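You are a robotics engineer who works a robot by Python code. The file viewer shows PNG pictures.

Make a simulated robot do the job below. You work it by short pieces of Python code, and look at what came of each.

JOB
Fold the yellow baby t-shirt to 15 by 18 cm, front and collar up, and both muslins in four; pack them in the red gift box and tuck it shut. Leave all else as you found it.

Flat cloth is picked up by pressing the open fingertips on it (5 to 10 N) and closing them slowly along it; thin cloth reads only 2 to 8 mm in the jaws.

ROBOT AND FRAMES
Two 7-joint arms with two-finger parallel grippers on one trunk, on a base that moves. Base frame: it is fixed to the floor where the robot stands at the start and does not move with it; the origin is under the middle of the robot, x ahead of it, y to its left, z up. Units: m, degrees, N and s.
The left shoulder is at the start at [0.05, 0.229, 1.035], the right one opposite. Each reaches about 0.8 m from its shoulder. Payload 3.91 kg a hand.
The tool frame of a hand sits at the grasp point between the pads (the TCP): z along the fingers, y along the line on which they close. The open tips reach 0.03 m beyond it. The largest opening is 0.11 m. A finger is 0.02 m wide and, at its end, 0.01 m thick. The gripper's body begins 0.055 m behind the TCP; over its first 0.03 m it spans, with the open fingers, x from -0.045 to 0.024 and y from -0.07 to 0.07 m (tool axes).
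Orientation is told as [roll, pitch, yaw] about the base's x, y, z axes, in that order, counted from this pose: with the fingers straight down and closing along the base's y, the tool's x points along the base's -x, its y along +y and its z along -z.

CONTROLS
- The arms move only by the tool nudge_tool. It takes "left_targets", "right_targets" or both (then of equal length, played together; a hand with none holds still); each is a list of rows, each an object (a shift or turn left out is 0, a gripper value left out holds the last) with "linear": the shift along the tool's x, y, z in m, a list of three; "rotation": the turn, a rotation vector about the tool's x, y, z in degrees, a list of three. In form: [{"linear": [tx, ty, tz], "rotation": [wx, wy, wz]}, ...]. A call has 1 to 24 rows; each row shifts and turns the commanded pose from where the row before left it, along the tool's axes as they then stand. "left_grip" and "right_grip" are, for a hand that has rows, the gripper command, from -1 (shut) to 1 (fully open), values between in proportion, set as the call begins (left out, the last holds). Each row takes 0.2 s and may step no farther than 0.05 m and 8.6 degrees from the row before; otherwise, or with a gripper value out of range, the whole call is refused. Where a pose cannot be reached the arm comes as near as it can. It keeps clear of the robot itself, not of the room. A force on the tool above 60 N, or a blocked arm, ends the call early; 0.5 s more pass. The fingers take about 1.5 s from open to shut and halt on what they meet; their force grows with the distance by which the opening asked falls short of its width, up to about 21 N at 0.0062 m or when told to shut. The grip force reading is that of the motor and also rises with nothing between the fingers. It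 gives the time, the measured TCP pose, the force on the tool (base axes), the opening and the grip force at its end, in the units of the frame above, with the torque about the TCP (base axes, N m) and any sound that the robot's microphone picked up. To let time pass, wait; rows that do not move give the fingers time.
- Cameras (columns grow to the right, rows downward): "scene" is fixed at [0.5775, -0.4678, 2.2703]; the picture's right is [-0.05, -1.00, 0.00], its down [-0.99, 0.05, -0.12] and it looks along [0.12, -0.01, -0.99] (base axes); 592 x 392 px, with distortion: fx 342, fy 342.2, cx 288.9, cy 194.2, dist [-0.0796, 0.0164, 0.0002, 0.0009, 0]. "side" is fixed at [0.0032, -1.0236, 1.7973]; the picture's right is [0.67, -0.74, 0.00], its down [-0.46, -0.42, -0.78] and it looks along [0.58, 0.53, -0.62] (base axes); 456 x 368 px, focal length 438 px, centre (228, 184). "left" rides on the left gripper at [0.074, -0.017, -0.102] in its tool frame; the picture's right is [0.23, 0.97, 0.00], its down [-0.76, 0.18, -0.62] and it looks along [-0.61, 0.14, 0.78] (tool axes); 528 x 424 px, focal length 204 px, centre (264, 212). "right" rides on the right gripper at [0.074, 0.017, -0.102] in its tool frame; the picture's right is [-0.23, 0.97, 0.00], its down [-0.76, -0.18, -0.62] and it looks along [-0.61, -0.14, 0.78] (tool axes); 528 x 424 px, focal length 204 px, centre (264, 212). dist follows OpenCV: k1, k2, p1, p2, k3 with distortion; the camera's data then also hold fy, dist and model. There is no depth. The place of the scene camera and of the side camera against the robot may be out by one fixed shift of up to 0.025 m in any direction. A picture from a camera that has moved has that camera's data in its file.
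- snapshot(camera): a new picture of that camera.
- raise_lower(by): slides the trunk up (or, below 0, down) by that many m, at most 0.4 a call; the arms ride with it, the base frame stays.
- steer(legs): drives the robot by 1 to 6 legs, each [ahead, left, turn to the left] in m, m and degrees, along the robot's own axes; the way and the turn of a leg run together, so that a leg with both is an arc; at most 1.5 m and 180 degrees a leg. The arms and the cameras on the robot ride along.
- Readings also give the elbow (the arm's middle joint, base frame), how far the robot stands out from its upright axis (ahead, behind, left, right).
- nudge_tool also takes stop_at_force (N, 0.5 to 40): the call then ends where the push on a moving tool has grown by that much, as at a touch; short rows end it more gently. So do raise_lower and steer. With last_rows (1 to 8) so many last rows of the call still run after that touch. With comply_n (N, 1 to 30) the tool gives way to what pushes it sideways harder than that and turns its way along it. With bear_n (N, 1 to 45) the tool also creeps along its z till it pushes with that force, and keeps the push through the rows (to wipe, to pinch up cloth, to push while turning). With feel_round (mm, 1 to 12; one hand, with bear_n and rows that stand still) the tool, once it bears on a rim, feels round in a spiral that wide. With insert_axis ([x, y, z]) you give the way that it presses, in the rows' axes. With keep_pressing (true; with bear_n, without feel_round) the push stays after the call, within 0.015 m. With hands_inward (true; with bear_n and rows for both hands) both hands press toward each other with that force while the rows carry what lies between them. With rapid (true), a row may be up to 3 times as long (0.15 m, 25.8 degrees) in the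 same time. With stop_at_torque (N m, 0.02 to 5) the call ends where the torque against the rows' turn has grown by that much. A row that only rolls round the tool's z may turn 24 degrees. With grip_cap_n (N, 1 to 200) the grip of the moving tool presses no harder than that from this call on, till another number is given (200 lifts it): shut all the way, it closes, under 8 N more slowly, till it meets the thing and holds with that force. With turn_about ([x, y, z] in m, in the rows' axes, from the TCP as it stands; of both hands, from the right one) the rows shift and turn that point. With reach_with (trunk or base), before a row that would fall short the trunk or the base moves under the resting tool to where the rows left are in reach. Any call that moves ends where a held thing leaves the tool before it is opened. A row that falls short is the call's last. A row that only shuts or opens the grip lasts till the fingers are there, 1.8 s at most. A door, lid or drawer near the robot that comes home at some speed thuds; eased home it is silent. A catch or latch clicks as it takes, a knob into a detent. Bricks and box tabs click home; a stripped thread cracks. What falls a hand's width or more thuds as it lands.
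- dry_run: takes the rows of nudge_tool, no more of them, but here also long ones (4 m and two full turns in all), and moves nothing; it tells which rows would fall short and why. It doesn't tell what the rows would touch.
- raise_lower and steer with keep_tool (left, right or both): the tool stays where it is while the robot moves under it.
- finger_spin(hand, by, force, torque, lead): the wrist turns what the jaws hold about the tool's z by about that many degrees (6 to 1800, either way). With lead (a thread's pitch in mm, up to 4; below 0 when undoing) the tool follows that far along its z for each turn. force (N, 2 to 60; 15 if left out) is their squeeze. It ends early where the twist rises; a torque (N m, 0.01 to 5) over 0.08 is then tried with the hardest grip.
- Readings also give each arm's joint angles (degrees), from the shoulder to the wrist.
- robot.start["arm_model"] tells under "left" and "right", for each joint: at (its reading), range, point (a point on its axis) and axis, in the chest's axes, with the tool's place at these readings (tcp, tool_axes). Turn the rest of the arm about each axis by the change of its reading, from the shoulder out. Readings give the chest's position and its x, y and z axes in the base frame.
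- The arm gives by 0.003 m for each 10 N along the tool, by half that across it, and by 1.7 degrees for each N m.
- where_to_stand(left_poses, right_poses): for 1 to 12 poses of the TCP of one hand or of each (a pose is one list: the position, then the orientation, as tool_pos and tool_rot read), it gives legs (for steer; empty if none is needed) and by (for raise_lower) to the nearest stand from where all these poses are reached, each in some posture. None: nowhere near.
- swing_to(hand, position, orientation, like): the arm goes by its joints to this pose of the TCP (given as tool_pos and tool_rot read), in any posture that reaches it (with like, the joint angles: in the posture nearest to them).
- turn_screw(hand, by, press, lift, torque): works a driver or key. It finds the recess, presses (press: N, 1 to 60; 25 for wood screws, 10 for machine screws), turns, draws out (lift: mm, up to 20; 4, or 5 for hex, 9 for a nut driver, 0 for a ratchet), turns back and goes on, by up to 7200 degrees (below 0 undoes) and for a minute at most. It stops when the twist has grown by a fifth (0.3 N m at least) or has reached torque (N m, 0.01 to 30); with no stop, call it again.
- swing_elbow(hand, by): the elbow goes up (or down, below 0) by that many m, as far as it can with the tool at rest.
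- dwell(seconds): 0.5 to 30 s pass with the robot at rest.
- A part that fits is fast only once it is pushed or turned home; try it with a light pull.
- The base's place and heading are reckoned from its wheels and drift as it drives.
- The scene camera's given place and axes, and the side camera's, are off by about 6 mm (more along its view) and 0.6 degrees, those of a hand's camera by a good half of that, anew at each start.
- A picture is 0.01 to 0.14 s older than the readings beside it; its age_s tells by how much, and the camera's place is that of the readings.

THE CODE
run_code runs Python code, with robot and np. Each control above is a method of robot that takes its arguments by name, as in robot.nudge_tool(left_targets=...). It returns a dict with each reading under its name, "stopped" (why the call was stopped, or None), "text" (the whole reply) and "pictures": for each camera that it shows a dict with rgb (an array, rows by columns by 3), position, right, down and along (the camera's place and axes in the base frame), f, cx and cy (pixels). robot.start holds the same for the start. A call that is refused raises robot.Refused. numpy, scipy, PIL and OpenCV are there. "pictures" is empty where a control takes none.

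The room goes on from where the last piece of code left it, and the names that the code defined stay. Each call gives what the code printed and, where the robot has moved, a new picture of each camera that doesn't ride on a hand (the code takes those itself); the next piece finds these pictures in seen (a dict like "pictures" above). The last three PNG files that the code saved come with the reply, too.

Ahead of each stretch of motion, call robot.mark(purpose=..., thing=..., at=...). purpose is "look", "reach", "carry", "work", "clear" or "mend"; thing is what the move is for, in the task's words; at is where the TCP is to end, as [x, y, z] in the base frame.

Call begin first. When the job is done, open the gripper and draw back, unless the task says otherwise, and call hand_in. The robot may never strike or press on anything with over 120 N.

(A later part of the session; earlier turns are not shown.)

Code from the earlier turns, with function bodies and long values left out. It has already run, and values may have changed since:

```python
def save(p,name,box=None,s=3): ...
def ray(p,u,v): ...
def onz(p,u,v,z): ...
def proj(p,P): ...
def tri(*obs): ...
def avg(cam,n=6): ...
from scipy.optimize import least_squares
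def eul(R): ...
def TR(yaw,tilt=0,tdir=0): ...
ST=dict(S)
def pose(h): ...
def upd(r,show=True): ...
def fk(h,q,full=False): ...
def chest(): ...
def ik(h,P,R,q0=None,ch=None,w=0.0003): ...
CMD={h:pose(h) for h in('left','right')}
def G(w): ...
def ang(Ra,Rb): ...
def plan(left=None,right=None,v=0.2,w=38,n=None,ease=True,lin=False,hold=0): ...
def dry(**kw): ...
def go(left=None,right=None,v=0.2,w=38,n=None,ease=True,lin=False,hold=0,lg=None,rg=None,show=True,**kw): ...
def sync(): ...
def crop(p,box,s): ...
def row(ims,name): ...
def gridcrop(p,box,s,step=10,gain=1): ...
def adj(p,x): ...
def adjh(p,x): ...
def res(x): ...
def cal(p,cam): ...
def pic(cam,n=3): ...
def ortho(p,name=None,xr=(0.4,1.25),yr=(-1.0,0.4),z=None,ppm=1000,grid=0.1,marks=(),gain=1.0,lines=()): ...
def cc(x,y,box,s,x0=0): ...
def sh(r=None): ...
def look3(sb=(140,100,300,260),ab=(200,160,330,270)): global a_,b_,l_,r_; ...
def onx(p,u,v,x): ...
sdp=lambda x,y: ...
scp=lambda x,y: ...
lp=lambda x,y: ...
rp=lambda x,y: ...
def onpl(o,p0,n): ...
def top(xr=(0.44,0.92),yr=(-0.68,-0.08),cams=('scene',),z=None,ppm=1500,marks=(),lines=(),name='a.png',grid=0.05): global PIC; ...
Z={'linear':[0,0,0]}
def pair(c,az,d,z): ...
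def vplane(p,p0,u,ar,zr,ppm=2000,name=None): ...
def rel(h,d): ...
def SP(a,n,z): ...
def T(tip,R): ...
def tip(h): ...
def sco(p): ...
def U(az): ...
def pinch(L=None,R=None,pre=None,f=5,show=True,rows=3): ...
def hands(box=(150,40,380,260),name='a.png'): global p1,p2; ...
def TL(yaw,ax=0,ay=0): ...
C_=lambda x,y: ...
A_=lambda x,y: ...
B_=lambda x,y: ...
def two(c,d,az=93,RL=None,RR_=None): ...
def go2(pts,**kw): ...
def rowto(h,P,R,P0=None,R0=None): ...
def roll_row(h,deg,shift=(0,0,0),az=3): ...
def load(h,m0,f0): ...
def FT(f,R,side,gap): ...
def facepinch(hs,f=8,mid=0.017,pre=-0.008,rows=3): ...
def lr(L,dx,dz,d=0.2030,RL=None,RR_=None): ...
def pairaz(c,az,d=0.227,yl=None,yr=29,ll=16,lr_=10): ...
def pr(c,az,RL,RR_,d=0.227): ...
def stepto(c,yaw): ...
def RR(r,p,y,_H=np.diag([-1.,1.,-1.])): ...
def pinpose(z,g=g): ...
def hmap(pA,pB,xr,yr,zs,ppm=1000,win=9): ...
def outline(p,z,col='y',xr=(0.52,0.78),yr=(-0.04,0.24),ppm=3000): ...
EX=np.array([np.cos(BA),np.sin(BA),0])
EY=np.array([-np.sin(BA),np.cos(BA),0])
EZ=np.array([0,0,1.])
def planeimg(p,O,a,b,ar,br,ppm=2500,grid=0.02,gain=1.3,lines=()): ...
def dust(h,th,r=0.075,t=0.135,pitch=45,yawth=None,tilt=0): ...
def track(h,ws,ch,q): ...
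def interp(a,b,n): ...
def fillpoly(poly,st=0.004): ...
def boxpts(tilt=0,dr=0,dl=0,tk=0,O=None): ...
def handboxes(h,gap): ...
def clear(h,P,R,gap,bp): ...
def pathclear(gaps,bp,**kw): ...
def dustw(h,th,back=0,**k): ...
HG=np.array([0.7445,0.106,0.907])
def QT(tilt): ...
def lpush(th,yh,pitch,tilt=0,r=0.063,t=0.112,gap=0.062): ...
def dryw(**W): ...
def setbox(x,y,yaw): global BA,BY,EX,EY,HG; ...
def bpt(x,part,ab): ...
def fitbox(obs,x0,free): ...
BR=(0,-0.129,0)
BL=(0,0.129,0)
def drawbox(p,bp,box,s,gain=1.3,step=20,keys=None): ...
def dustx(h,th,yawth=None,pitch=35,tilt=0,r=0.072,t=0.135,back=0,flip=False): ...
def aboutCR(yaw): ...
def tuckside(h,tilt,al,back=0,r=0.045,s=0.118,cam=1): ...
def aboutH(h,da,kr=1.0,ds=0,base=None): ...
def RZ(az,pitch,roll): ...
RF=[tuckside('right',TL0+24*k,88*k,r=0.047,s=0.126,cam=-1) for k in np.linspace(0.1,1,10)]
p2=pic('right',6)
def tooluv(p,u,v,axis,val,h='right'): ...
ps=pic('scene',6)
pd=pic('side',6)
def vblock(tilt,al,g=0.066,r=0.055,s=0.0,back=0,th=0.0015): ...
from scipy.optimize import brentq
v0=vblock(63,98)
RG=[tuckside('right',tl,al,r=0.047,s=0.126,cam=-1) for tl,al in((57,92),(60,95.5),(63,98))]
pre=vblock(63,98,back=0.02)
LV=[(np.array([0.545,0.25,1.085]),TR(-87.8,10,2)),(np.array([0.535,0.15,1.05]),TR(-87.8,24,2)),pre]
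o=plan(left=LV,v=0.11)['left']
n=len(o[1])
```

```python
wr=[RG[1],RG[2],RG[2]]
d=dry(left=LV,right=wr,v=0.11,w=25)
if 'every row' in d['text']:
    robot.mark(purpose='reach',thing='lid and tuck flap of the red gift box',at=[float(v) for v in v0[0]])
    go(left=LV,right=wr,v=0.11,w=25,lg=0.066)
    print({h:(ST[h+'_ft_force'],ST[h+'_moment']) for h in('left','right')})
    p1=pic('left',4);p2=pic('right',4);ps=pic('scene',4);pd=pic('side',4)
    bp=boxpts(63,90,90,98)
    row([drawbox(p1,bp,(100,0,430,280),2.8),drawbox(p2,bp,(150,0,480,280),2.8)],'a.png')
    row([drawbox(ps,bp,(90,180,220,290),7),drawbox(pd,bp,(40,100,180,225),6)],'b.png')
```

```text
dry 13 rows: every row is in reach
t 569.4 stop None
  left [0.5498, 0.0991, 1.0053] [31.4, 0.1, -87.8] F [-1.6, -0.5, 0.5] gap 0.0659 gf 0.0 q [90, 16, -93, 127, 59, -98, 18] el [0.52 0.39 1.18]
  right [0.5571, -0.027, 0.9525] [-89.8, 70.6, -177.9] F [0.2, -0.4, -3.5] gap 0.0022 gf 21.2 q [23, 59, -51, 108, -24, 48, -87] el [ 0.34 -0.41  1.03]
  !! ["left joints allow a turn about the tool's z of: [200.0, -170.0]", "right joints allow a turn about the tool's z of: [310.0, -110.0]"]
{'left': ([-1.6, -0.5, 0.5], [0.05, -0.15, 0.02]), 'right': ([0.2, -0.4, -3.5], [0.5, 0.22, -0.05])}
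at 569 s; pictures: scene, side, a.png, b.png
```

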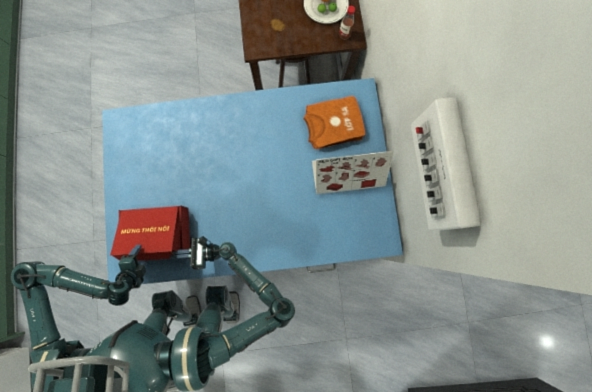

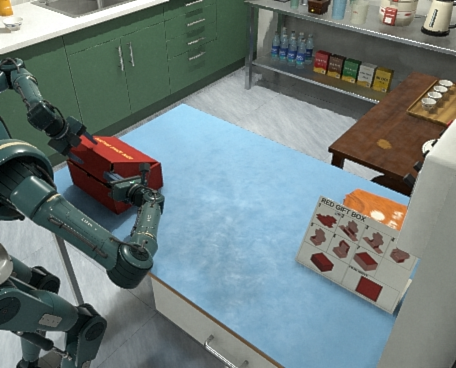

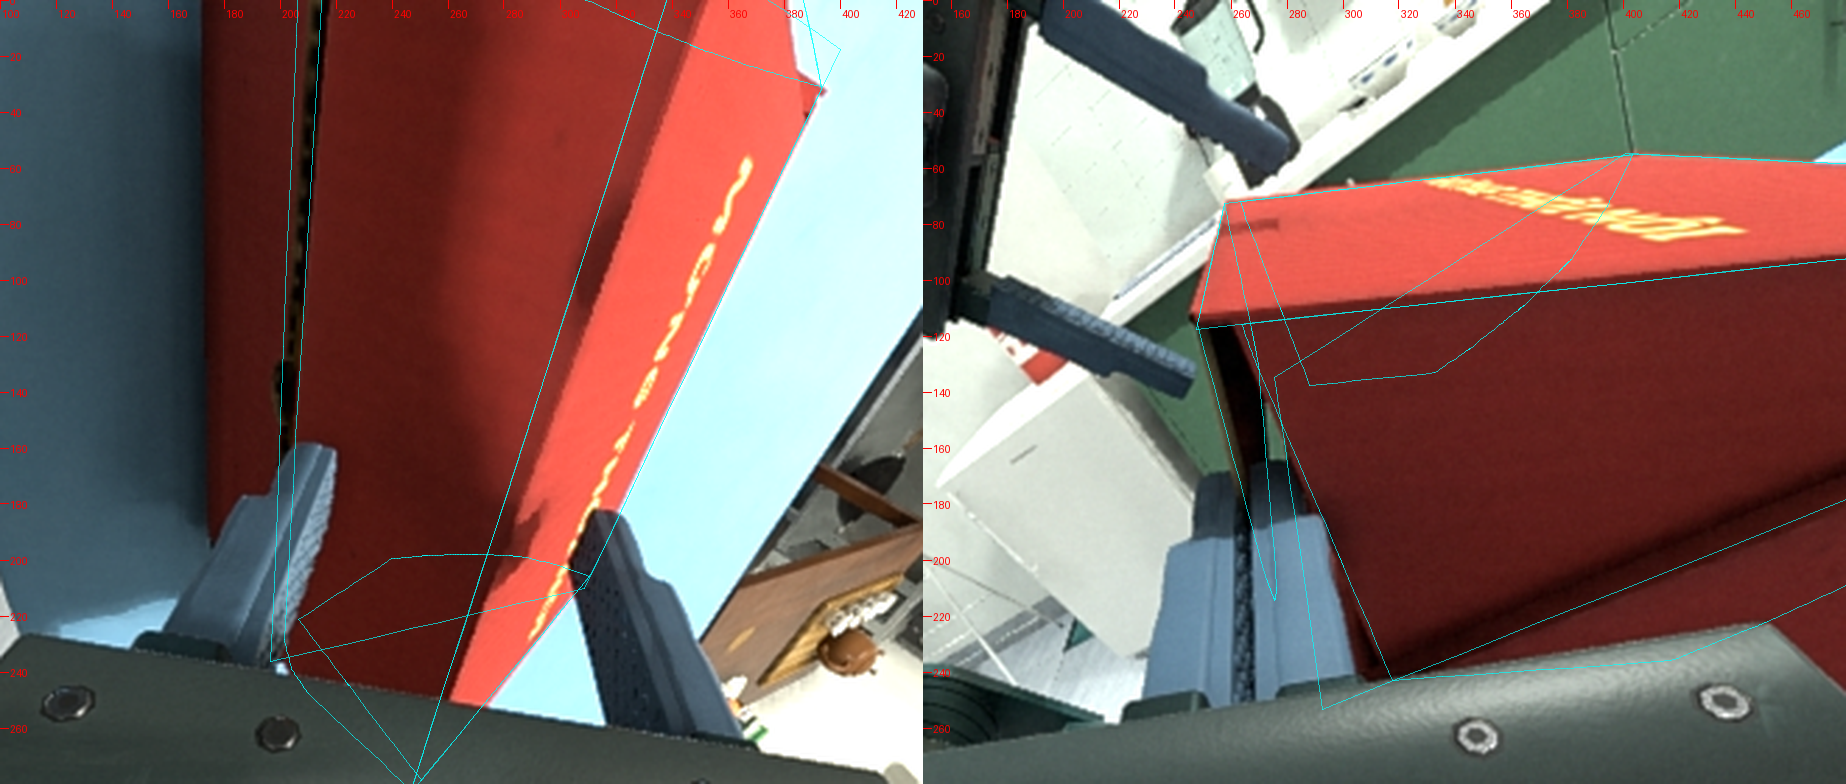

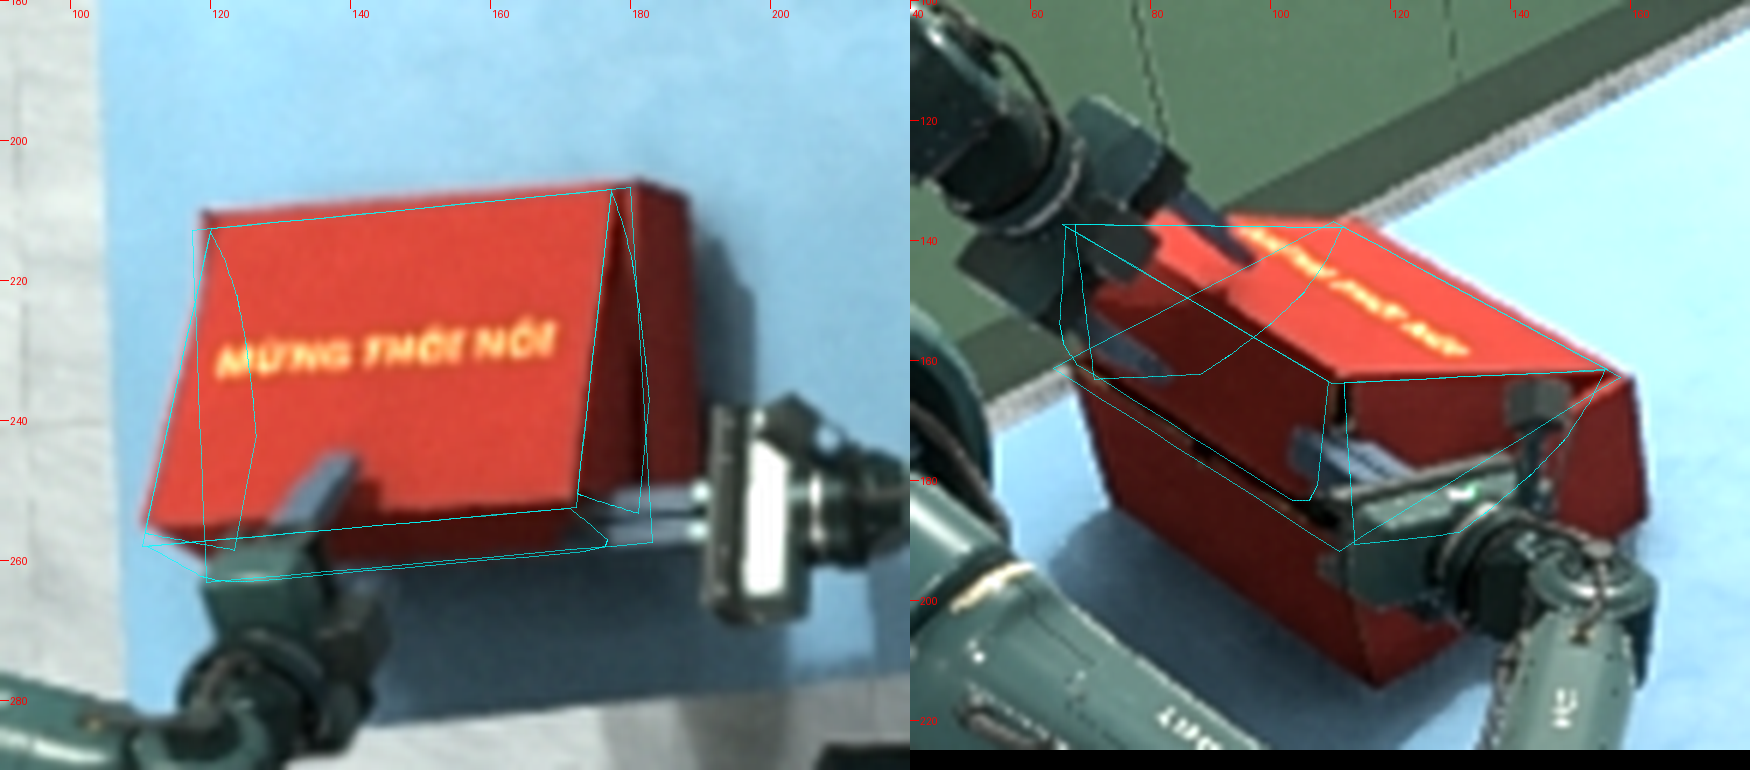

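```python
p1=pic('left',8)
row([gridcrop(p1,(160,0,260,250),4,10,3.0),gridcrop(p1,(250,0,420,250),4,10,1.0)],'a.png')
I=p1['rgb'].astype(float)
for v in(10,50,90,120): print(v,[int(I[v,u,0]) for u in range(196,220)],[int(I[v,u,1]) for u in range(196,220)])
def edge(v,u0,u1,ch=0):
    r_=I[v,u0:u1,ch];g=np.abs(np.diff(r_));k=g.argmax();w=g[max(k-1,0):k+2];return u0+1+ (np.arange(max(k-1,0),max(k-1,0)+len(w))*w).sum()/w.sum()
cre=[(edge(v,int(349-v*0.356)-6,int(349-v*0.356)+7),v+.5) for v in(10,60,110,160,210,240)];print(cre)
hin=[(edge(v,int(394-(v-33)*0.52)-6,int(394-(v-33)*0.52)+7,2),v+.5) for v in(55,90,130,170,240)];print(hin)
bot=[(edge(v,165,182,2),v+.5) for v in(10,60,110,160)];print(bot)
```

```text
10 [58, 58, 59, 60, 59, 60, 59, 60, 60, 59, 59, 60, 60, 58, 50, 36, 23, 14, 4, 6, 29, 70, 76, 74] [19, 19, 20, 20, 19, 20, 19, 20, 19, 19, 19, 21, 23, 28, 32, 25, 17, 9, 0, 0, 4, 31, 27, 24]
50 [58, 58, 57, 57, 57, 57, 58, 58, 59, 59, 56, 40, 20, 7, 6, 19, 23, 41, 67, 70, 71, 71, 71, 70] [18, 18, 18, 17, 17, 18, 18, 18, 20, 22, 26, 20, 11, 3, 2, 12, 9, 15, 26, 23, 22, 22, 22, 21]
90 [54, 55, 55, 55, 56, 56, 55, 51, 48, 44, 42, 39, 15, 23, 60, 68, 68, 68, 68, 68, 68, 67, 68, 67] [17, 17, 16, 17, 18, 18, 18, 21, 29, 32, 32, 30, 2, 1, 25, 25, 22, 21, 21, 21, 20, 19, 20, 19]
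120 [54, 55, 55, 55, 54, 52, 43, 31, 25, 23, 28, 42, 62, 66, 67, 67, 67, 66, 66, 66, 66, 65, 64, 65] [16, 17, 17, 17, 18, 21, 22, 20, 18, 16, 16, 19, 25, 23, 21, 21, 21, 20, 20, 20, 19, 19, 19, 19]
[(np.float64(349.125), 10.5), (np.float64(330.03076923076924), 60.5), (np.float64(311.9673913043478), 110.5), (np.float64(294.0169491525424), 160.5), (np.float64(275.2162162162162), 210.5), (np.float64(264.10483870967744), 240.5)]
[(np.float64(382.9868421052632), 55.5), (np.float64(365.87333333333333), 90.5), (np.float64(346.6268656716418), 130.5), (np.float64(326.75539568345323), 170.5), (np.float64(283.0074074074074), 240.5)]
[(np.float64(172.0), 10.5), (np.float64(172.14285714285714), 60.5), (np.float64(172.875), 110.5), (np.float64(173.92307692307693), 160.5)]
at 569 s; pictures: a.png
```

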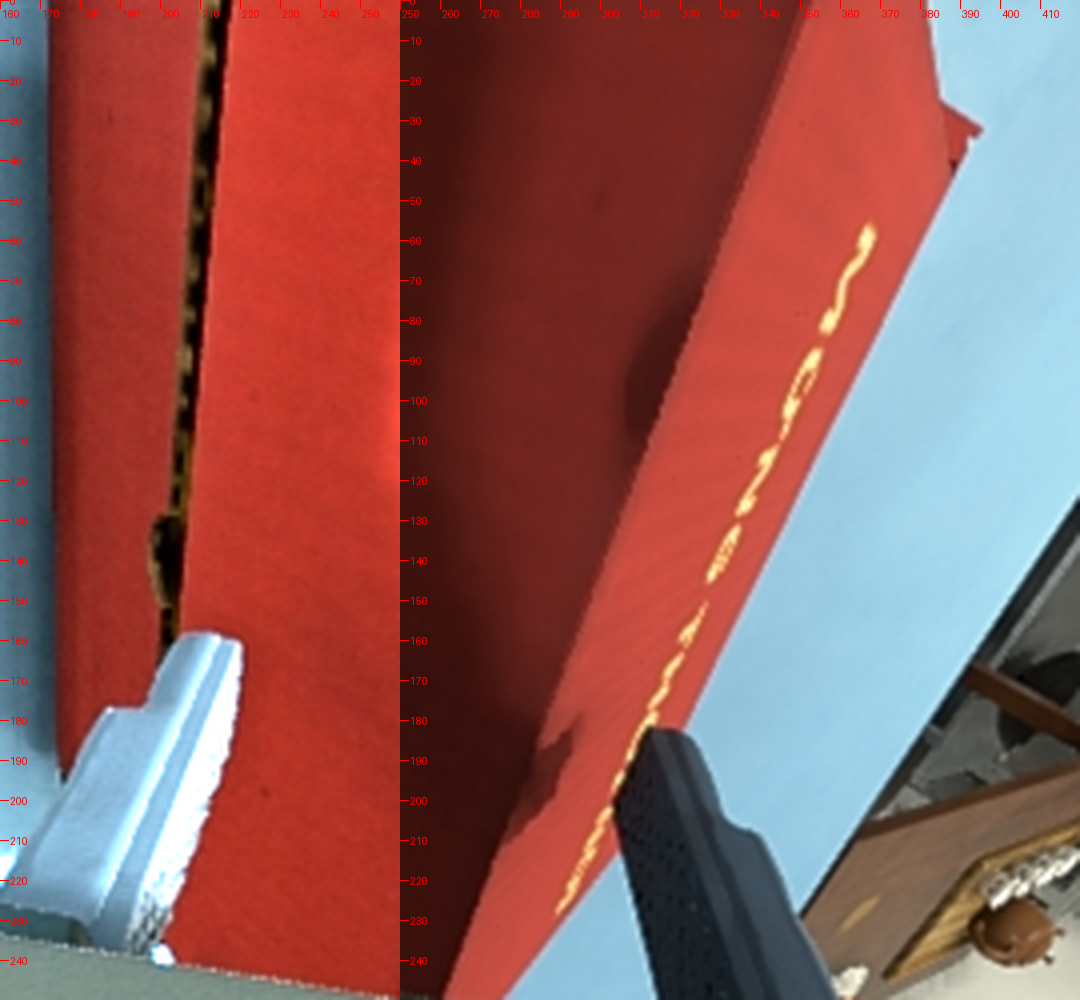

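```python
def linepts(x,L=0.198,D=0.076,W=0.201):
    hx,hz,yaw,tl,al=x;t=np.radians(tl);b=np.radians(tl+al)
    lu=np.array([-np.sin(t),np.cos(t)]);ln=np.array([np.cos(t),np.sin(t)]);u=np.array([-np.sin(b),np.cos(b)]);n=np.array([np.cos(b),np.sin(b)])
    C=L*lu
    return {'bot':np.array([-W,-0.107]),'rim':np.array([-W,0]),'tip':C+D*u+0.0015*n,'cre':C+0.0015*(ln+n)/np.linalg.norm(ln+n),'hin':0.0015*ln}
def fitlines(p,obs,x0,prior=(0.01,0.003,2,3,3),**k):
    def f(x):
        Lp=linepts(x,**k);ya=np.radians(x[2]);ex=np.array([np.cos(ya),np.sin(ya),0]);ey=np.array([-np.sin(ya),np.cos(ya),0]);r=[]
        for nm,pts in obs.items():
            X=np.array([x[0],HG[1],x[1]])+Lp[nm][0]*ex+Lp[nm][1]*EZ
            for u,v in pts:
                o,d=ray(p,u,v);n=np.cross(d,ey);n/=np.linalg.norm(n);r.append((X-o)@n*1000)
        return np.r_[r,(x-np.array(x0))/np.array(prior)]
    s=least_squares(f,np.array(x0,float),x_scale=[0.001,0.001,0.3,0.3,0.3]);print('hx %.4f hz %.4f yaw %.1f tilt %.1f al %.1f'%tuple(s.x),s.fun.round(1));return s.x
obs={'bot':bot,'cre':cre,'hin':hin[:3],'rim':[(209.2,10.5),(206.2,50.5),(203.6,90.5),(201.7,120.5)],'tip':[(216.8,10.5),(213.6,50.5),(210.1,90.5),(207.6,120.5)]}
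xl=fitlines(p1,obs,[0.745,0.907,1.5,63,98])
P,R=pose('left');g=ST['left_finger_gap']
for sd in(1,-1):
    q=[P+R@np.array([a,sd*g/2,0.03]) for a in(-0.01,0.01)];print(sd,proj(p2,q).round(1),q[0].round(4))
gridcrop(p2,(220,40,310,160),8,10,1.2).save('a.png')
```

```text
hx 0.7460 hz 0.9034 yaw 0.8 tilt 61.7 al 95.7 [-0.8 -0.1  0.  -0.2 -0.2  0.1 -0.  -0.2  0.   0.1  0.3  0.3 -0.1 -0.   0.2  0.3  0.2 -0.  -0.   0.1  0.2  0.1 -1.2 -0.3 -0.4 -0.8]
1 [[280.1  66.7]
 [278.7  65.2]] [0.5939 0.0908 0.9968]
-1 [[249.6 136.5]
 [250.5 130.5]] [0.5377 0.0887 0.9625]
at 569 s; pictures: a.png
```

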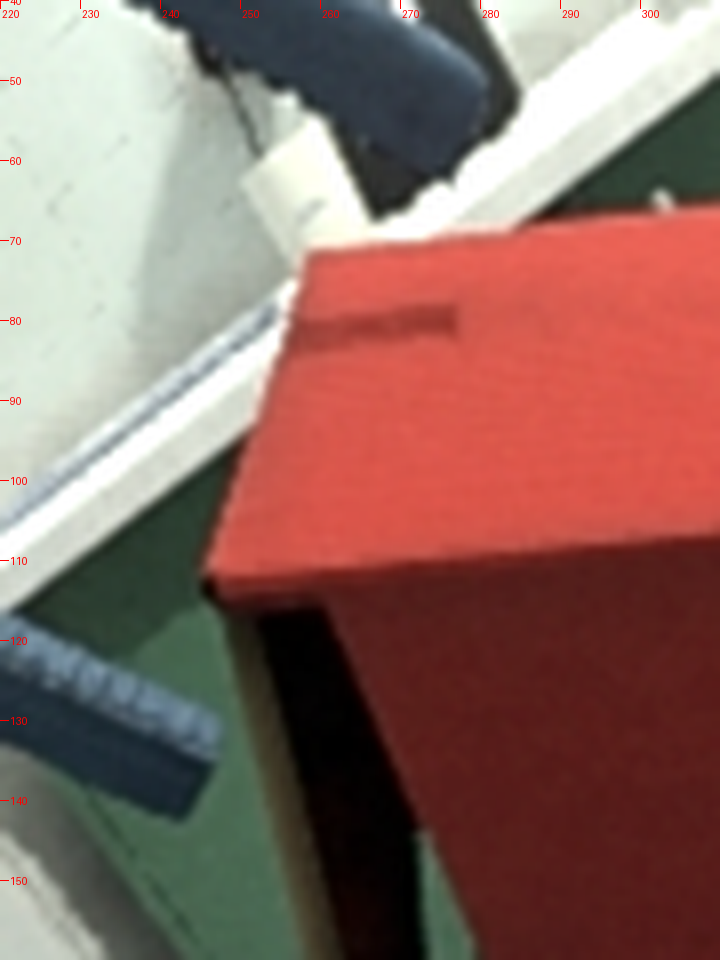

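```python
BOXR=(0.7455,0.1055,1.2)
setbox(0.746,0.1065,0.8);HG[2]=0.9034
F0=np.array(ST['left_ft_force'])
go(left=[vblock(61.7,95.7)],v=0.03,hold=2)
print(np.array(ST['left_ft_force'])-F0,ST.get('left_mean force'),ST['right_ft_force'])
p1=pic('left',5);p2=pic('right',5)
row([gridcrop(p1,(170,100,350,250),5,10,1.6),gridcrop(p2,(220,50,320,190),6,10,1.3)],'a.png')
```

```text
t 570.9 stop None
  left [0.5626, 0.1036, 0.9901] [30.4, 0.0, -89.2] F [-1.5, -0.5, 0.7] gap 0.0659 gf 0.0 q [89, 18, -94, 125, 57, -94, 14] el [0.52 0.4  1.17]
  right [0.5571, -0.0271, 0.9525] [-89.8, 70.6, -177.9] F [0.2, -0.4, -3.6] gap 0.0022 gf 21.3 q [23, 59, -51, 108, -24, 48, -87] el [ 0.35 -0.41  1.03]
  !! ["left joints allow a turn about the tool's z of: [200.0, -170.0]"]
[0.1 0.  0.2] [-1.48, -0.48, 0.75] [0.2, -0.4, -3.6]
at 571 s; pictures: scene, side, a.png
```

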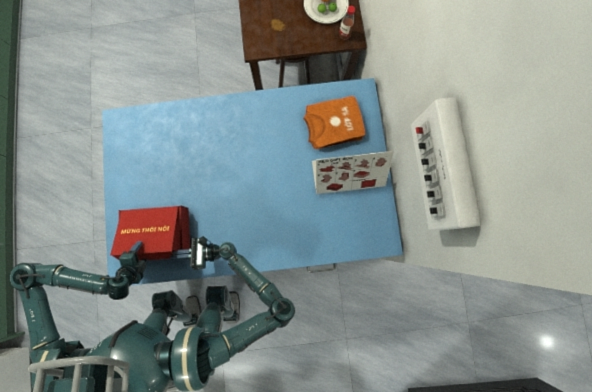

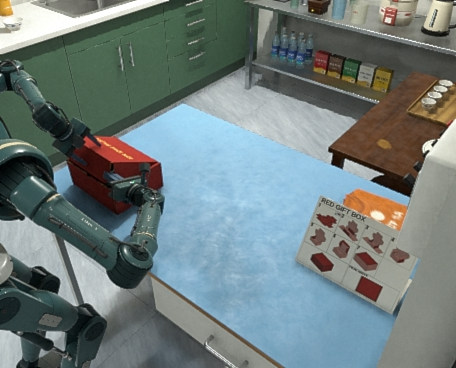

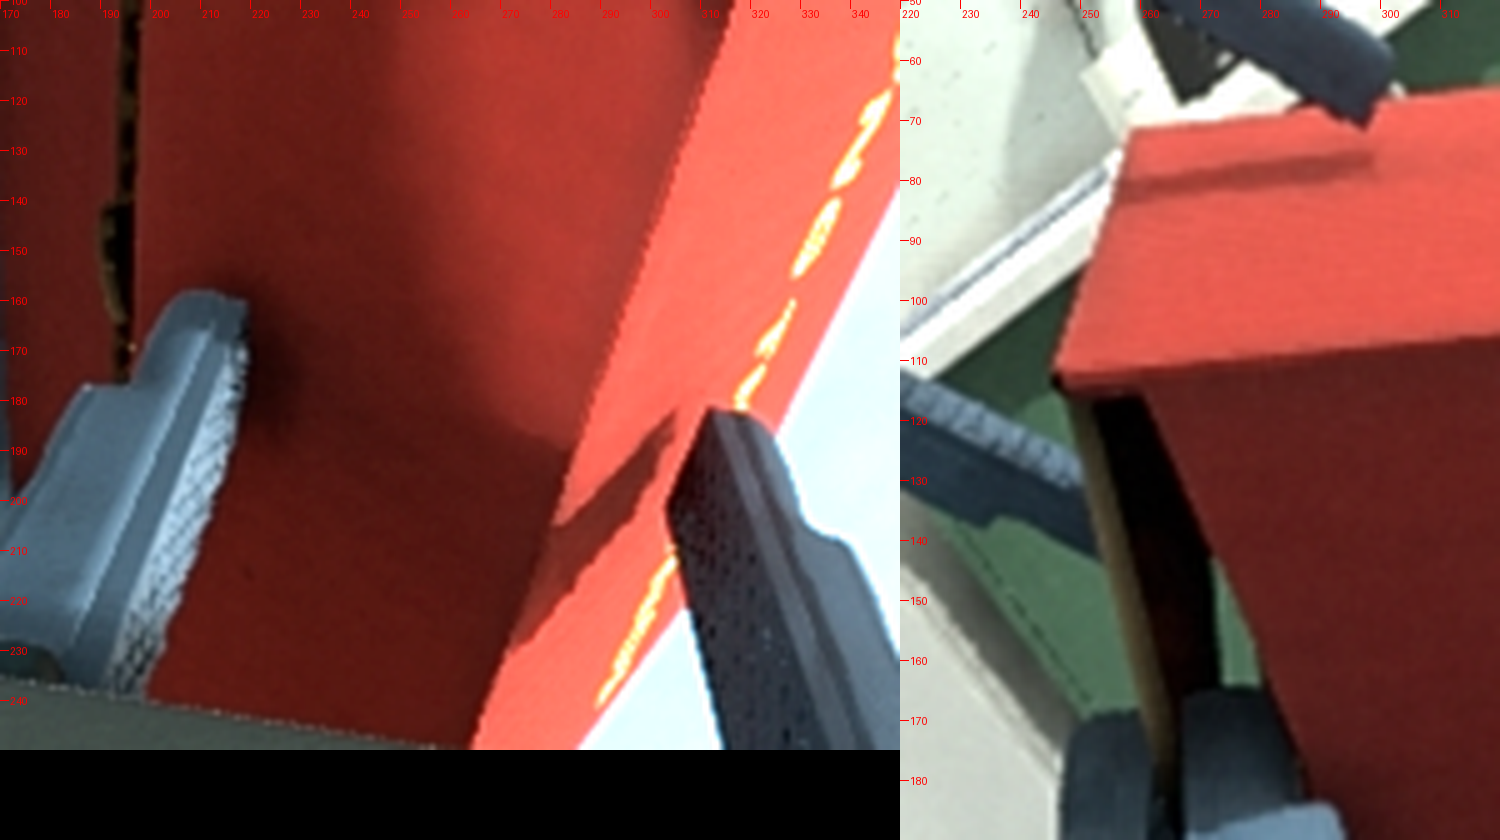

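```python
Pr,Rr=pose('right');Pl,Rl=pose('left');g=ST['left_finger_gap']
def rt(X): return Rr.T@(X-Pr)
zs=rt(Pl+Rl@np.array([-0.01,0,0.03]))[2];print('z of near finger side',zs)
cR=tooluv(p2,245.5,111.5,2,0.009);lR=tooluv(p2,320,106,2,0.009);print('right edge of lid top',cR,lR)
cL=tooluv(p2,258,71.3,2,0.009+0.236);lL=tooluv(p2,320,64.5,2,0.009+0.236);print('left edge',cL,lL)
k=(zs-0.009)/0.236;c=cR+(cL-cR)*k;v=(lR-cR)[:2];v/=np.linalg.norm(v);n=np.array([v[1],-v[0]]);print('corner at finger',c,v,n)
up=tooluv(p2,297.5,71.7,2,zs);print('upper',up,'gap',n@(up-c)[:2],'along',v@(up-c)[:2],'reckoned',rt(Pl+Rl@np.array([-0.01,g/2,0.03])).round(4))
lo0=tooluv(p2,247.5,135,2,zs-0.0045);rk0=rt(np.array([0.5377,0.0887,0.9625]));rk=rt(Pl+Rl@np.array([-0.01,-g/2,0.03]))
print('lower before',lo0,rk0.round(4),'now',(lo0+rk-rk0).round(4))
```

```text
z of near finger side 0.1201376003269858
right edge of lid top [ 0.0495 -0.001   0.009 ] [0.0437 0.0343 0.009 ]
left edge [ 0.0482 -0.001   0.245 ] [0.0361 0.0833 0.245 ]
corner at finger [ 0.0488878 -0.001      0.1201376] [-0.16213203  0.98676907] [0.98676907 0.16213203]
upper [0.048  0.0382 0.1201] gap 0.005479520622025981 along 0.03882528873037764 reckoned [0.0446 0.0408 0.1196]
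lower before [ 0.0065 -0.0196  0.1156] [ 0.0044 -0.018   0.1164] now [-0.0036 -0.0034  0.1199]
at 571 s; pictures: none, as the robot has not moved
```

```python
HG[0]=0.748;HG[2]=0.902
go(left=[vblock(63,98)],v=0.02,hold=2)
print('dF',np.array(ST['left_ft_force'])-F0,ST['right_ft_force'])
p1=pic('left',4);p2=pic('right',4)
row([gridcrop(p1,(170,100,350,250),5,10,1.6),gridcrop(p2,(220,50,320,190),6,10,1.3)],'a.png')
```

```text
t 572.0 stop None
  left [0.5641, 0.1039, 0.9848] [31.2, 0.0, -89.3] F [-4.4, 0.1, 5.0] gap 0.0666 gf 1.8 q [88, 18, -95, 125, 55, -94, 14] el [0.52 0.4  1.17]
  right [0.5577, -0.027, 0.9519] [-89.8, 70.8, -178.2] F [2.5, -0.4, -3.5] gap 0.0022 gf 20.5 q [22, 59, -51, 108, -24, 48, -87] el [ 0.35 -0.41  1.03]
  !! ["left joints allow a turn about the tool's z of: [220.0, -180.0]"]
dF [-2.8  0.6  4.5] [2.5, -0.4, -3.5]
at 572 s; pictures: scene, side, a.png
```

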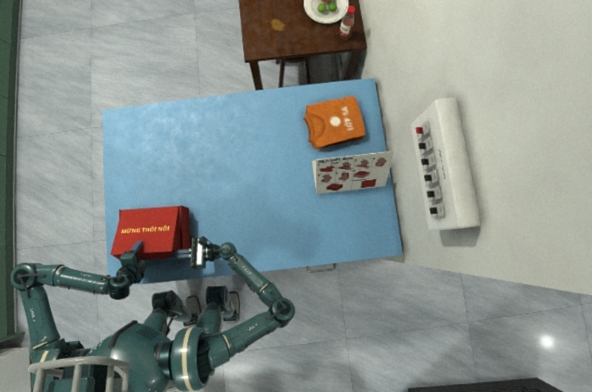

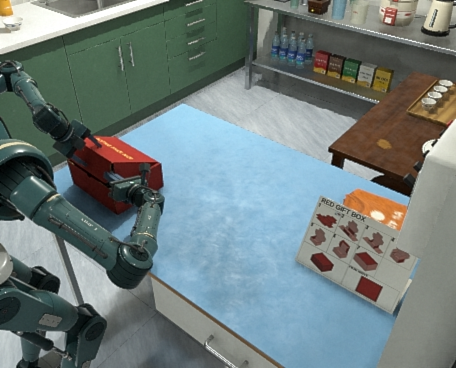

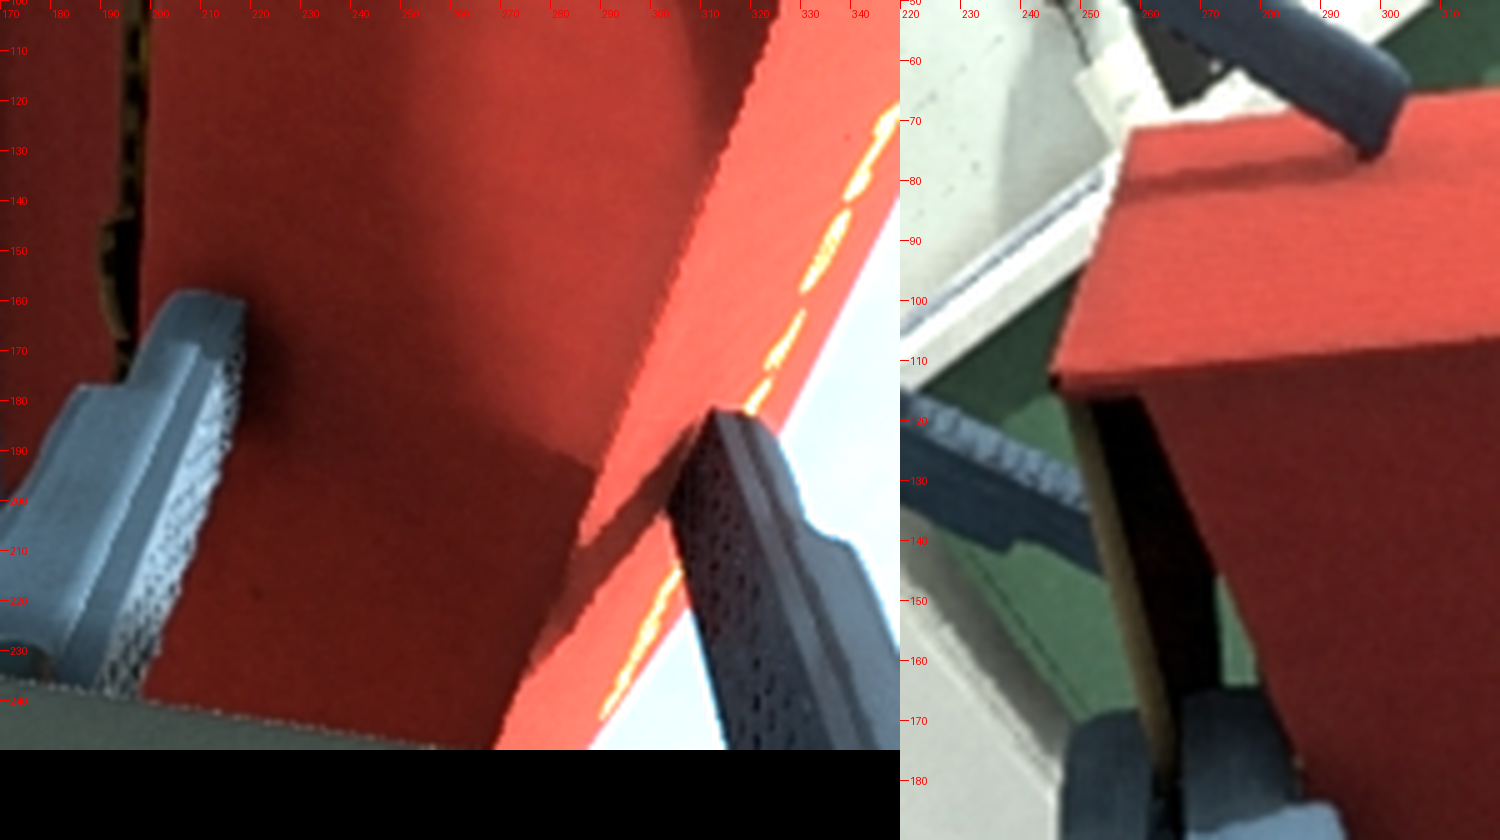

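```python
P,R=pose('right');CMD['right']=(P,R)
robot.mark(purpose='clear',thing='tuck flap of the red gift box',at=[float(v) for v in P-R[:,2]*0.075])
upd(robot.nudge_tool(right_targets=[{'linear':[0,-0.0015,0]},Z],right_grip=G(0.0075)),False)
CMD['right']=(P-R[:,1]*0.0015,R)
print('dF',np.array(ST['left_ft_force'])-F0,ST['right_ft_force'],ST['right_finger_gap'])
go(right=[(P-R[:,1]*0.002-R[:,2]*0.03,R),(P-R[:,1]*0.002-R[:,2]*0.075,R)],v=0.07)
print('dF',np.array(ST['left_ft_force'])-F0,ST['right_ft_force'])
p1=pic('left',4);p2=pic('right',4);ps=pic('scene',4);pd=pic('side',4)
row([gridcrop(p1,(150,0,420,250),3.4,10,1.6),gridcrop(p2,(200,40,420,240),4.3,10,1.5)],'a.png')
bp=boxpts(63,90,90,98)
row([drawbox(ps,bp,(90,180,220,290),7),drawbox(pd,bp,(40,100,180,225),6)],'b.png')
```

```text
dF [-2.  -0.3  2.7] [0.9, -0.7, -4.3] 0.0083
t 574.5 stop None
  left [0.5645, 0.1044, 0.9835] [31.2, 0.0, -89.3] F [-2.5, -0.7, 2.2] gap 0.0662 gf 1.0 q [88, 19, -95, 125, 55, -94, 14] el [0.52 0.4  1.17]
  right [0.5581, -0.1024, 0.9536] [-89.9, 71.3, -177.8] F [-0.1, -0.6, -3.7] gap 0.0079 gf 0.0 q [18, 68, -46, 103, -16, 60, -94] el [ 0.32 -0.44  1.06]
  !! ["right joints allow a turn about the tool's z of: [280.0, -120.0]"]
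dF [-0.9 -0.2  1.7] [-0.1, -0.6, -3.7]
at 575 s; pictures: scene, side, a.png, b.png
```

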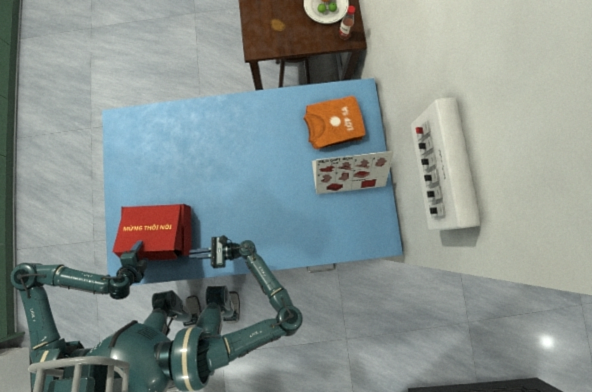

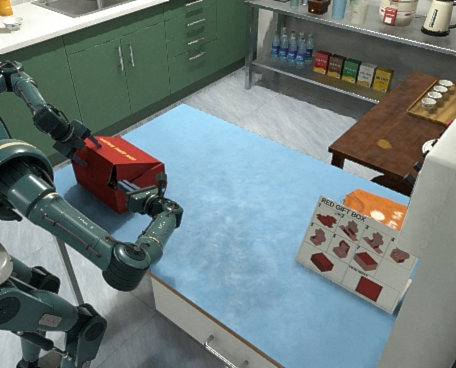

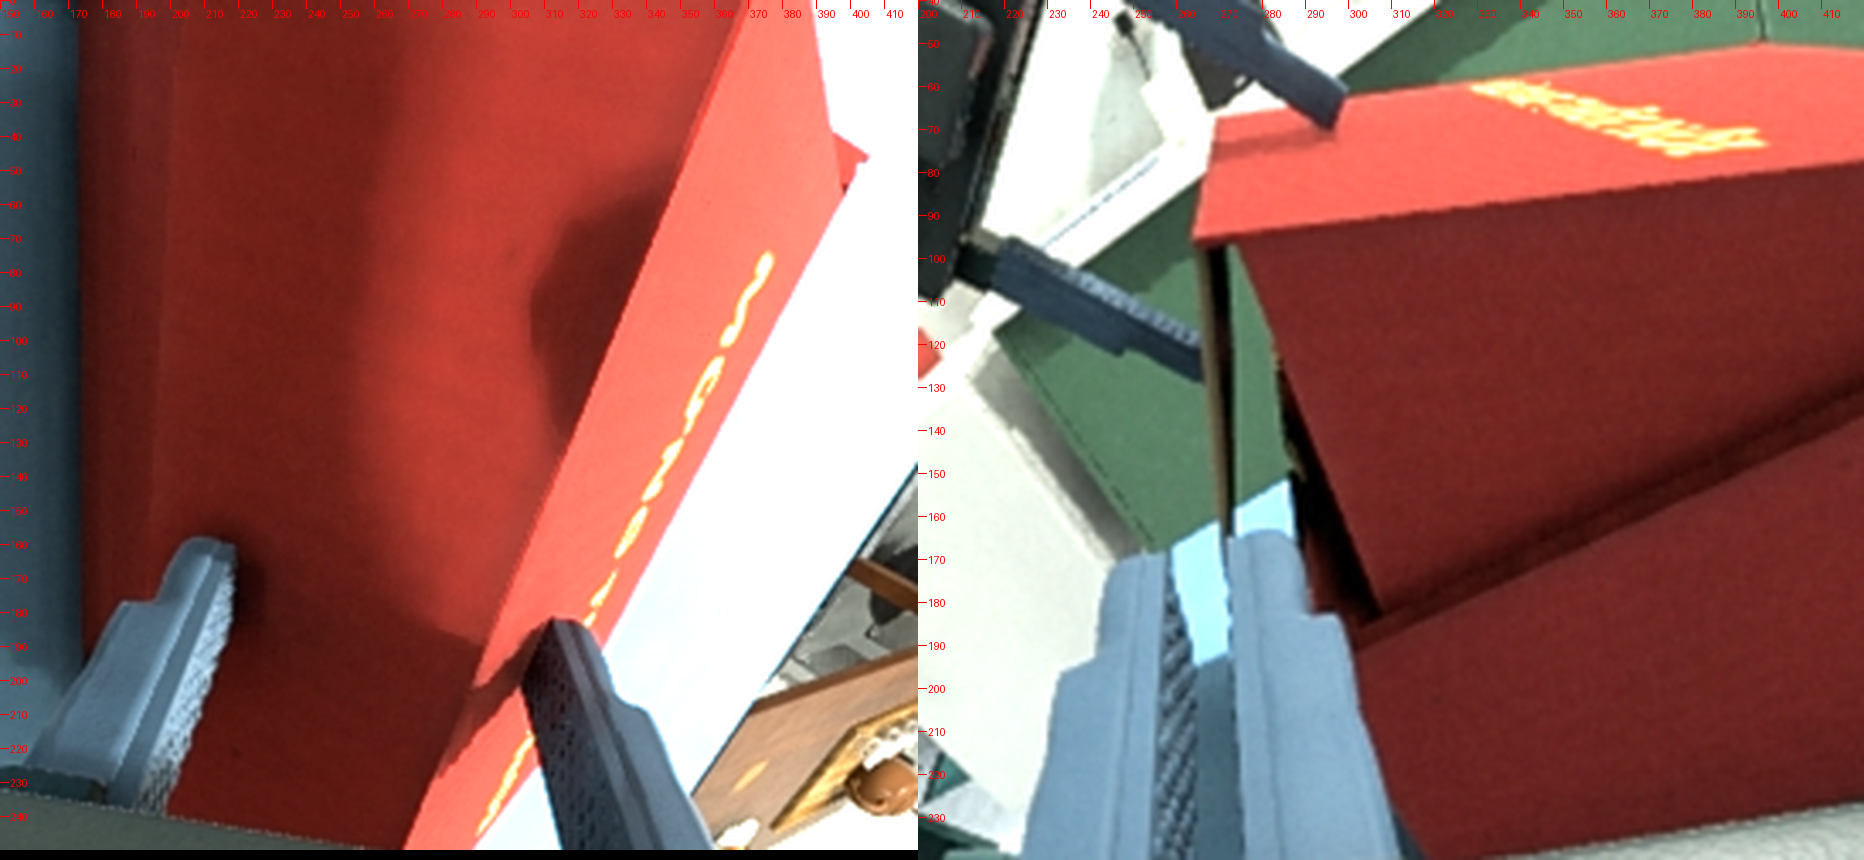

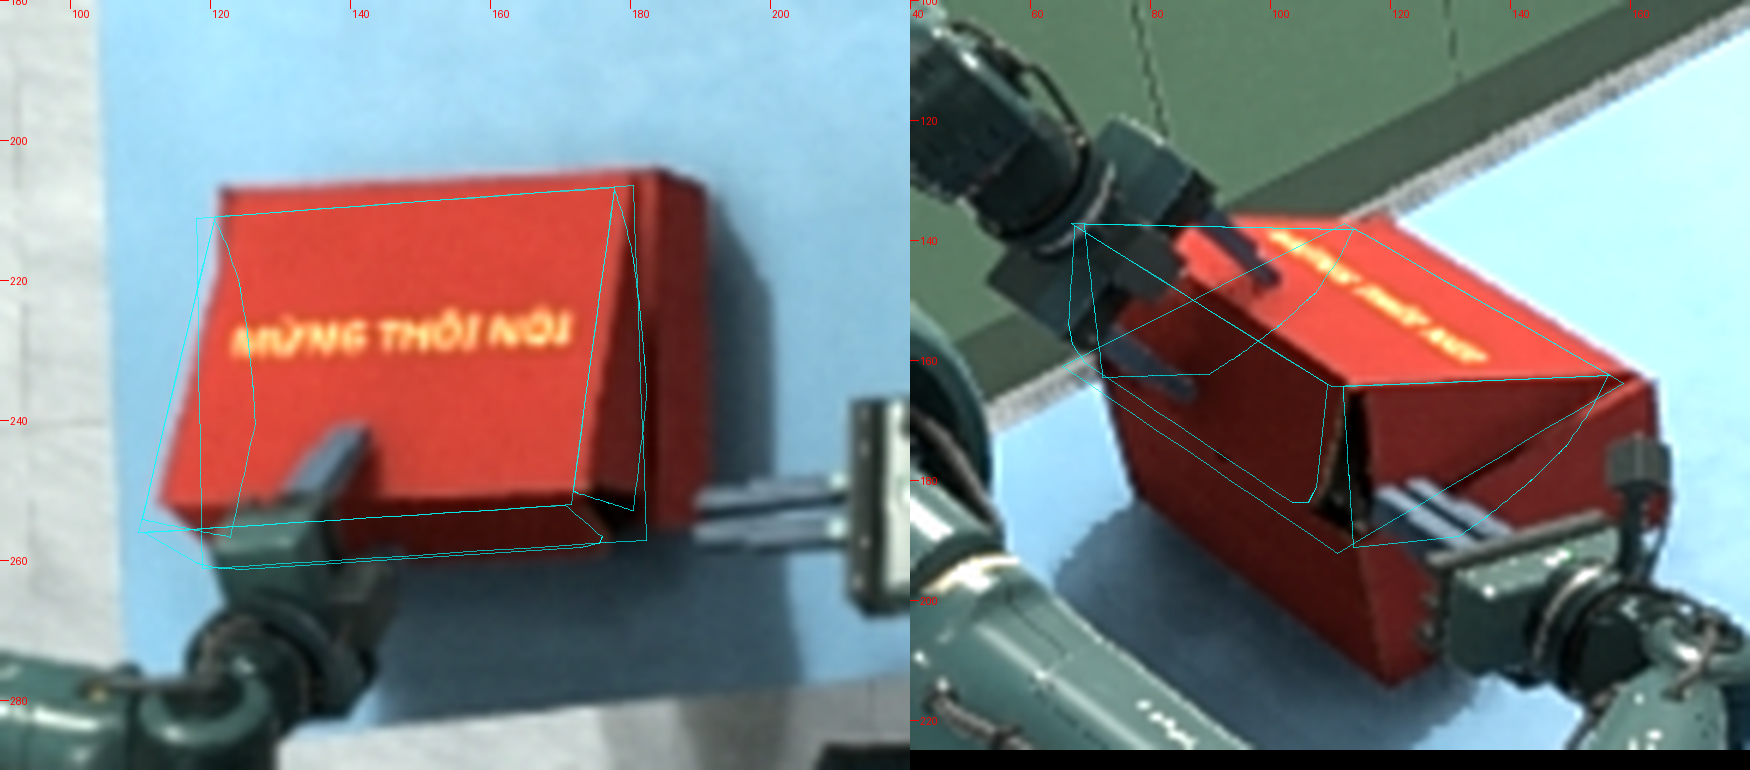

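```python
x=fitbox([(ps,121.3,206.7,'box',BL),(ps,184,204,'box',BR),(ps,174.3,250,'lid',(-0.118,0.198)),(ps,112.5,251.7,'lid',(0.118,0.198)),(p2,264,95.5,'lid',(-0.118,0.198)),(p2,269.5,67.3,'lid',(0.118,0.198)),(p2,397,50,'lid',(0.118,0.0)),(p2,307.5,184,'dr',(0.094,0.158))],[0.757,0.097,0,64,90,90,88],[0,1,2,3])
I=p1['rgb'].astype(float)
cre=[(edge(v,int(365-v*0.39)-7,int(365-v*0.39)+8),v+.5) for v in(10,60,110,160,210,240)]
hin=[(edge(v,int(398-(v-56)*0.52)-7,int(398-(v-56)*0.52)+8,2),v+.5) for v in(70,100,130,170)]
bot=[(edge(v,165,182,2),v+.5) for v in(10,60,110,160)]
tp=[(edge(v,188,208),v+.5) for v in(10,60,110,150)];print(cre,hin,bot,tp)
xl=fitlines(p1,{'bot':bot,'cre':cre,'hin':hin,'tip':tp},[0.757,0.903,0,64,88],prior=(0.01,0.0005,2,3,5))
setbox(*x[:3]);XB=x.copy()
def backstop(d,z=0.875,s=0.0):
    return T(HG+EX*(0.0015+0.01+d)+EY*s+EZ*(z-0.907),TL(BY,0,-17))
sync();a=CMD['right'];b=backstop(0.012);m=interp(a,b,4)
RB=[(np.array([0.62,-0.11,0.985]),m[0][1]),(np.array([0.705,-0.085,1.0]),m[1][1]),(np.array([0.775,-0.005,0.985]),m[2][1]),(b[0]+np.array([0.004,-0.015,0.035]),b[1]),b]
o=plan(right=RB,v=0.14)['right'];bp=boxpts(x[3],90,90,88)
for i in range(0,len(o[1]),2): print(i,o[1][i].round(3),clear('right',o[1][i],o[2][i],0.07,bp))
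d=dry(right=RB,v=0.14)
for x_ in track('right',RB,None,np.array(ST['right_joint angles'])): print(x_)
print(clear('right',*backstop(0),0.07,bp))
```

```text
fit [0.757 0.092] [-0.6 63.9 90.  90.  88. ] res mm [-1.  4. -1.  3. -1.  3. -1.  5.  1. -3.  2. -6.  3. -4.  6.  8.]
[(np.float64(367.0833333333333), 10.5), (np.float64(346.71287128712873), 60.5), (np.float64(325.83898305084745), 110.5), (np.float64(305.85483870967744), 160.5), (np.float64(285.375), 210.5), (np.float64(272.8018018018018), 240.5)] [(np.float64(391.8709677419355), 70.5), (np.float64(375.9281045751634), 100.5), (np.float64(359.88666666666666), 130.5), (np.float64(338.64233576642334), 170.5)] [(np.float64(173.05), 10.5), (np.float64(172.84615384615384), 60.5), (np.float64(172.66666666666666), 110.5), (np.float64(174.13333333333333), 160.5)] [(np.float64(203.14285714285714), 10.5), (np.float64(199.125), 60.5), (np.float64(191.66666666666666), 110.5), (np.float64(194.22222222222223), 150.5)]
hx 0.7559 hz 0.9027 yaw -1.1 tilt 63.5 al 86.6 [-0.7 -0.2  0.5 -0.6  0.1  0.1  0.2 -0.1 -0.2 -0.1  0.5  0.5  0.5  0.3 -1.1 -0.5  2.2 -0.5 -0.1 -0.7 -0.5 -0.2 -0.3]
0 [ 0.558 -0.102  0.954] {'lid': (0.055, 'f+'), 'dr': (0.046, 'f+'), 'dl': (0.282, 'f+'), 'tk': (0.06, 'f+'), 'wall': (0.043, 'f+')}
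2 [ 0.578 -0.108  0.967] {'lid': (0.048, 'f+'), 'dr': (0.047, 'f+'), 'dl': (0.283, 'f+'), 'tk': (0.066, 'f-'), 'wall': (0.055, 'f+')}
4 [ 0.609 -0.11   0.981] {'lid': (0.047, 'f+'), 'dr': (0.047, 'f+'), 'dl': (0.28, 'f+'), 'tk': (0.067, 'f-'), 'wall': (0.069, 'f+')}
6 [ 0.646 -0.106  0.992] {'lid': (0.051, 'f+'), 'dr': (0.051, 'f+'), 'dl': (0.274, 'f+'), 'tk': (0.074, 'f-'), 'wall': (0.077, 'f+')}
8 [ 0.689 -0.092  0.999] {'lid': (0.058, 'f+'), 'dr': (0.058, 'f+'), 'dl': (0.26, 'f+'), 'tk': (0.091, 'f-'), 'wall': (0.08, 'f+')}
10 [ 0.729 -0.068  0.998] {'lid': (0.052, 'f-'), 'dr': (0.052, 'f-'), 'dl': (0.237, 'f+'), 'tk': (0.119, 'f-'), 'wall': (0.065, 'f-')}
12 [ 0.767 -0.024  0.99 ] {'lid': (0.033, 'f-'), 'dr': (0.033, 'f-'), 'dl': (0.196, 'f+'), 'tk': (0.155, 'f-'), 'wall': (0.038, 'f-')}
14 [0.779 0.015 0.978] {'lid': (0.024, 'f-'), 'dr': (0.028, 'f-'), 'dl': (0.154, 'f+'), 'tk': (0.145, 'cam'), 'wall': (0.026, 'f-')}
16 [0.784 0.052 0.955] {'lid': (0.011, 'f-'), 'dr': (0.04, 'F-'), 'dl': (0.111, 'f+'), 'tk': (0.118, 'cam'), 'wall': (0.011, 'f-')}
18 [0.783 0.078 0.918] {'lid': (0.014, 'F-'), 'dr': (0.045, 'body'), 'dl': (0.08, 'f+'), 'tk': (0.102, 'cam'), 'wall': (0.014, 'F-')}
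dry 19 rows: every row is in reach
(array([ 43.,  58., -50.,  89., -38.,  79., -92.]), 0.0, 0.0, array([ 0.4 , -0.4 ,  1.06]))
(array([  65.,   41.,  -58.,   68.,  -57.,   94., -107.]), 0.0, 0.0, array([ 0.49, -0.33,  1.08]))
(array([  78.,   20.,  -69.,   47.,  -75.,   92., -129.]), 0.0, 0.0, array([ 0.55, -0.23,  1.12]))
(array([  79.,   12.,  -79.,   53.,  -92.,   79., -137.]), 0.0, 0.0, array([ 0.56, -0.18,  1.12]))
(array([  76.,    9.,  -80.,   50.,  -93.,   75., -137.]), 0.0, 0.0, array([ 0.55, -0.17,  1.11]))
{'lid': (0.0, 'F-'), 'dr': (0.033, 'body'), 'dl': (0.073, 'F+'), 'tk': (0.088, 'cam'), 'wall': (0.0, 'F-')}
at 575 s; pictures: scene, side
```

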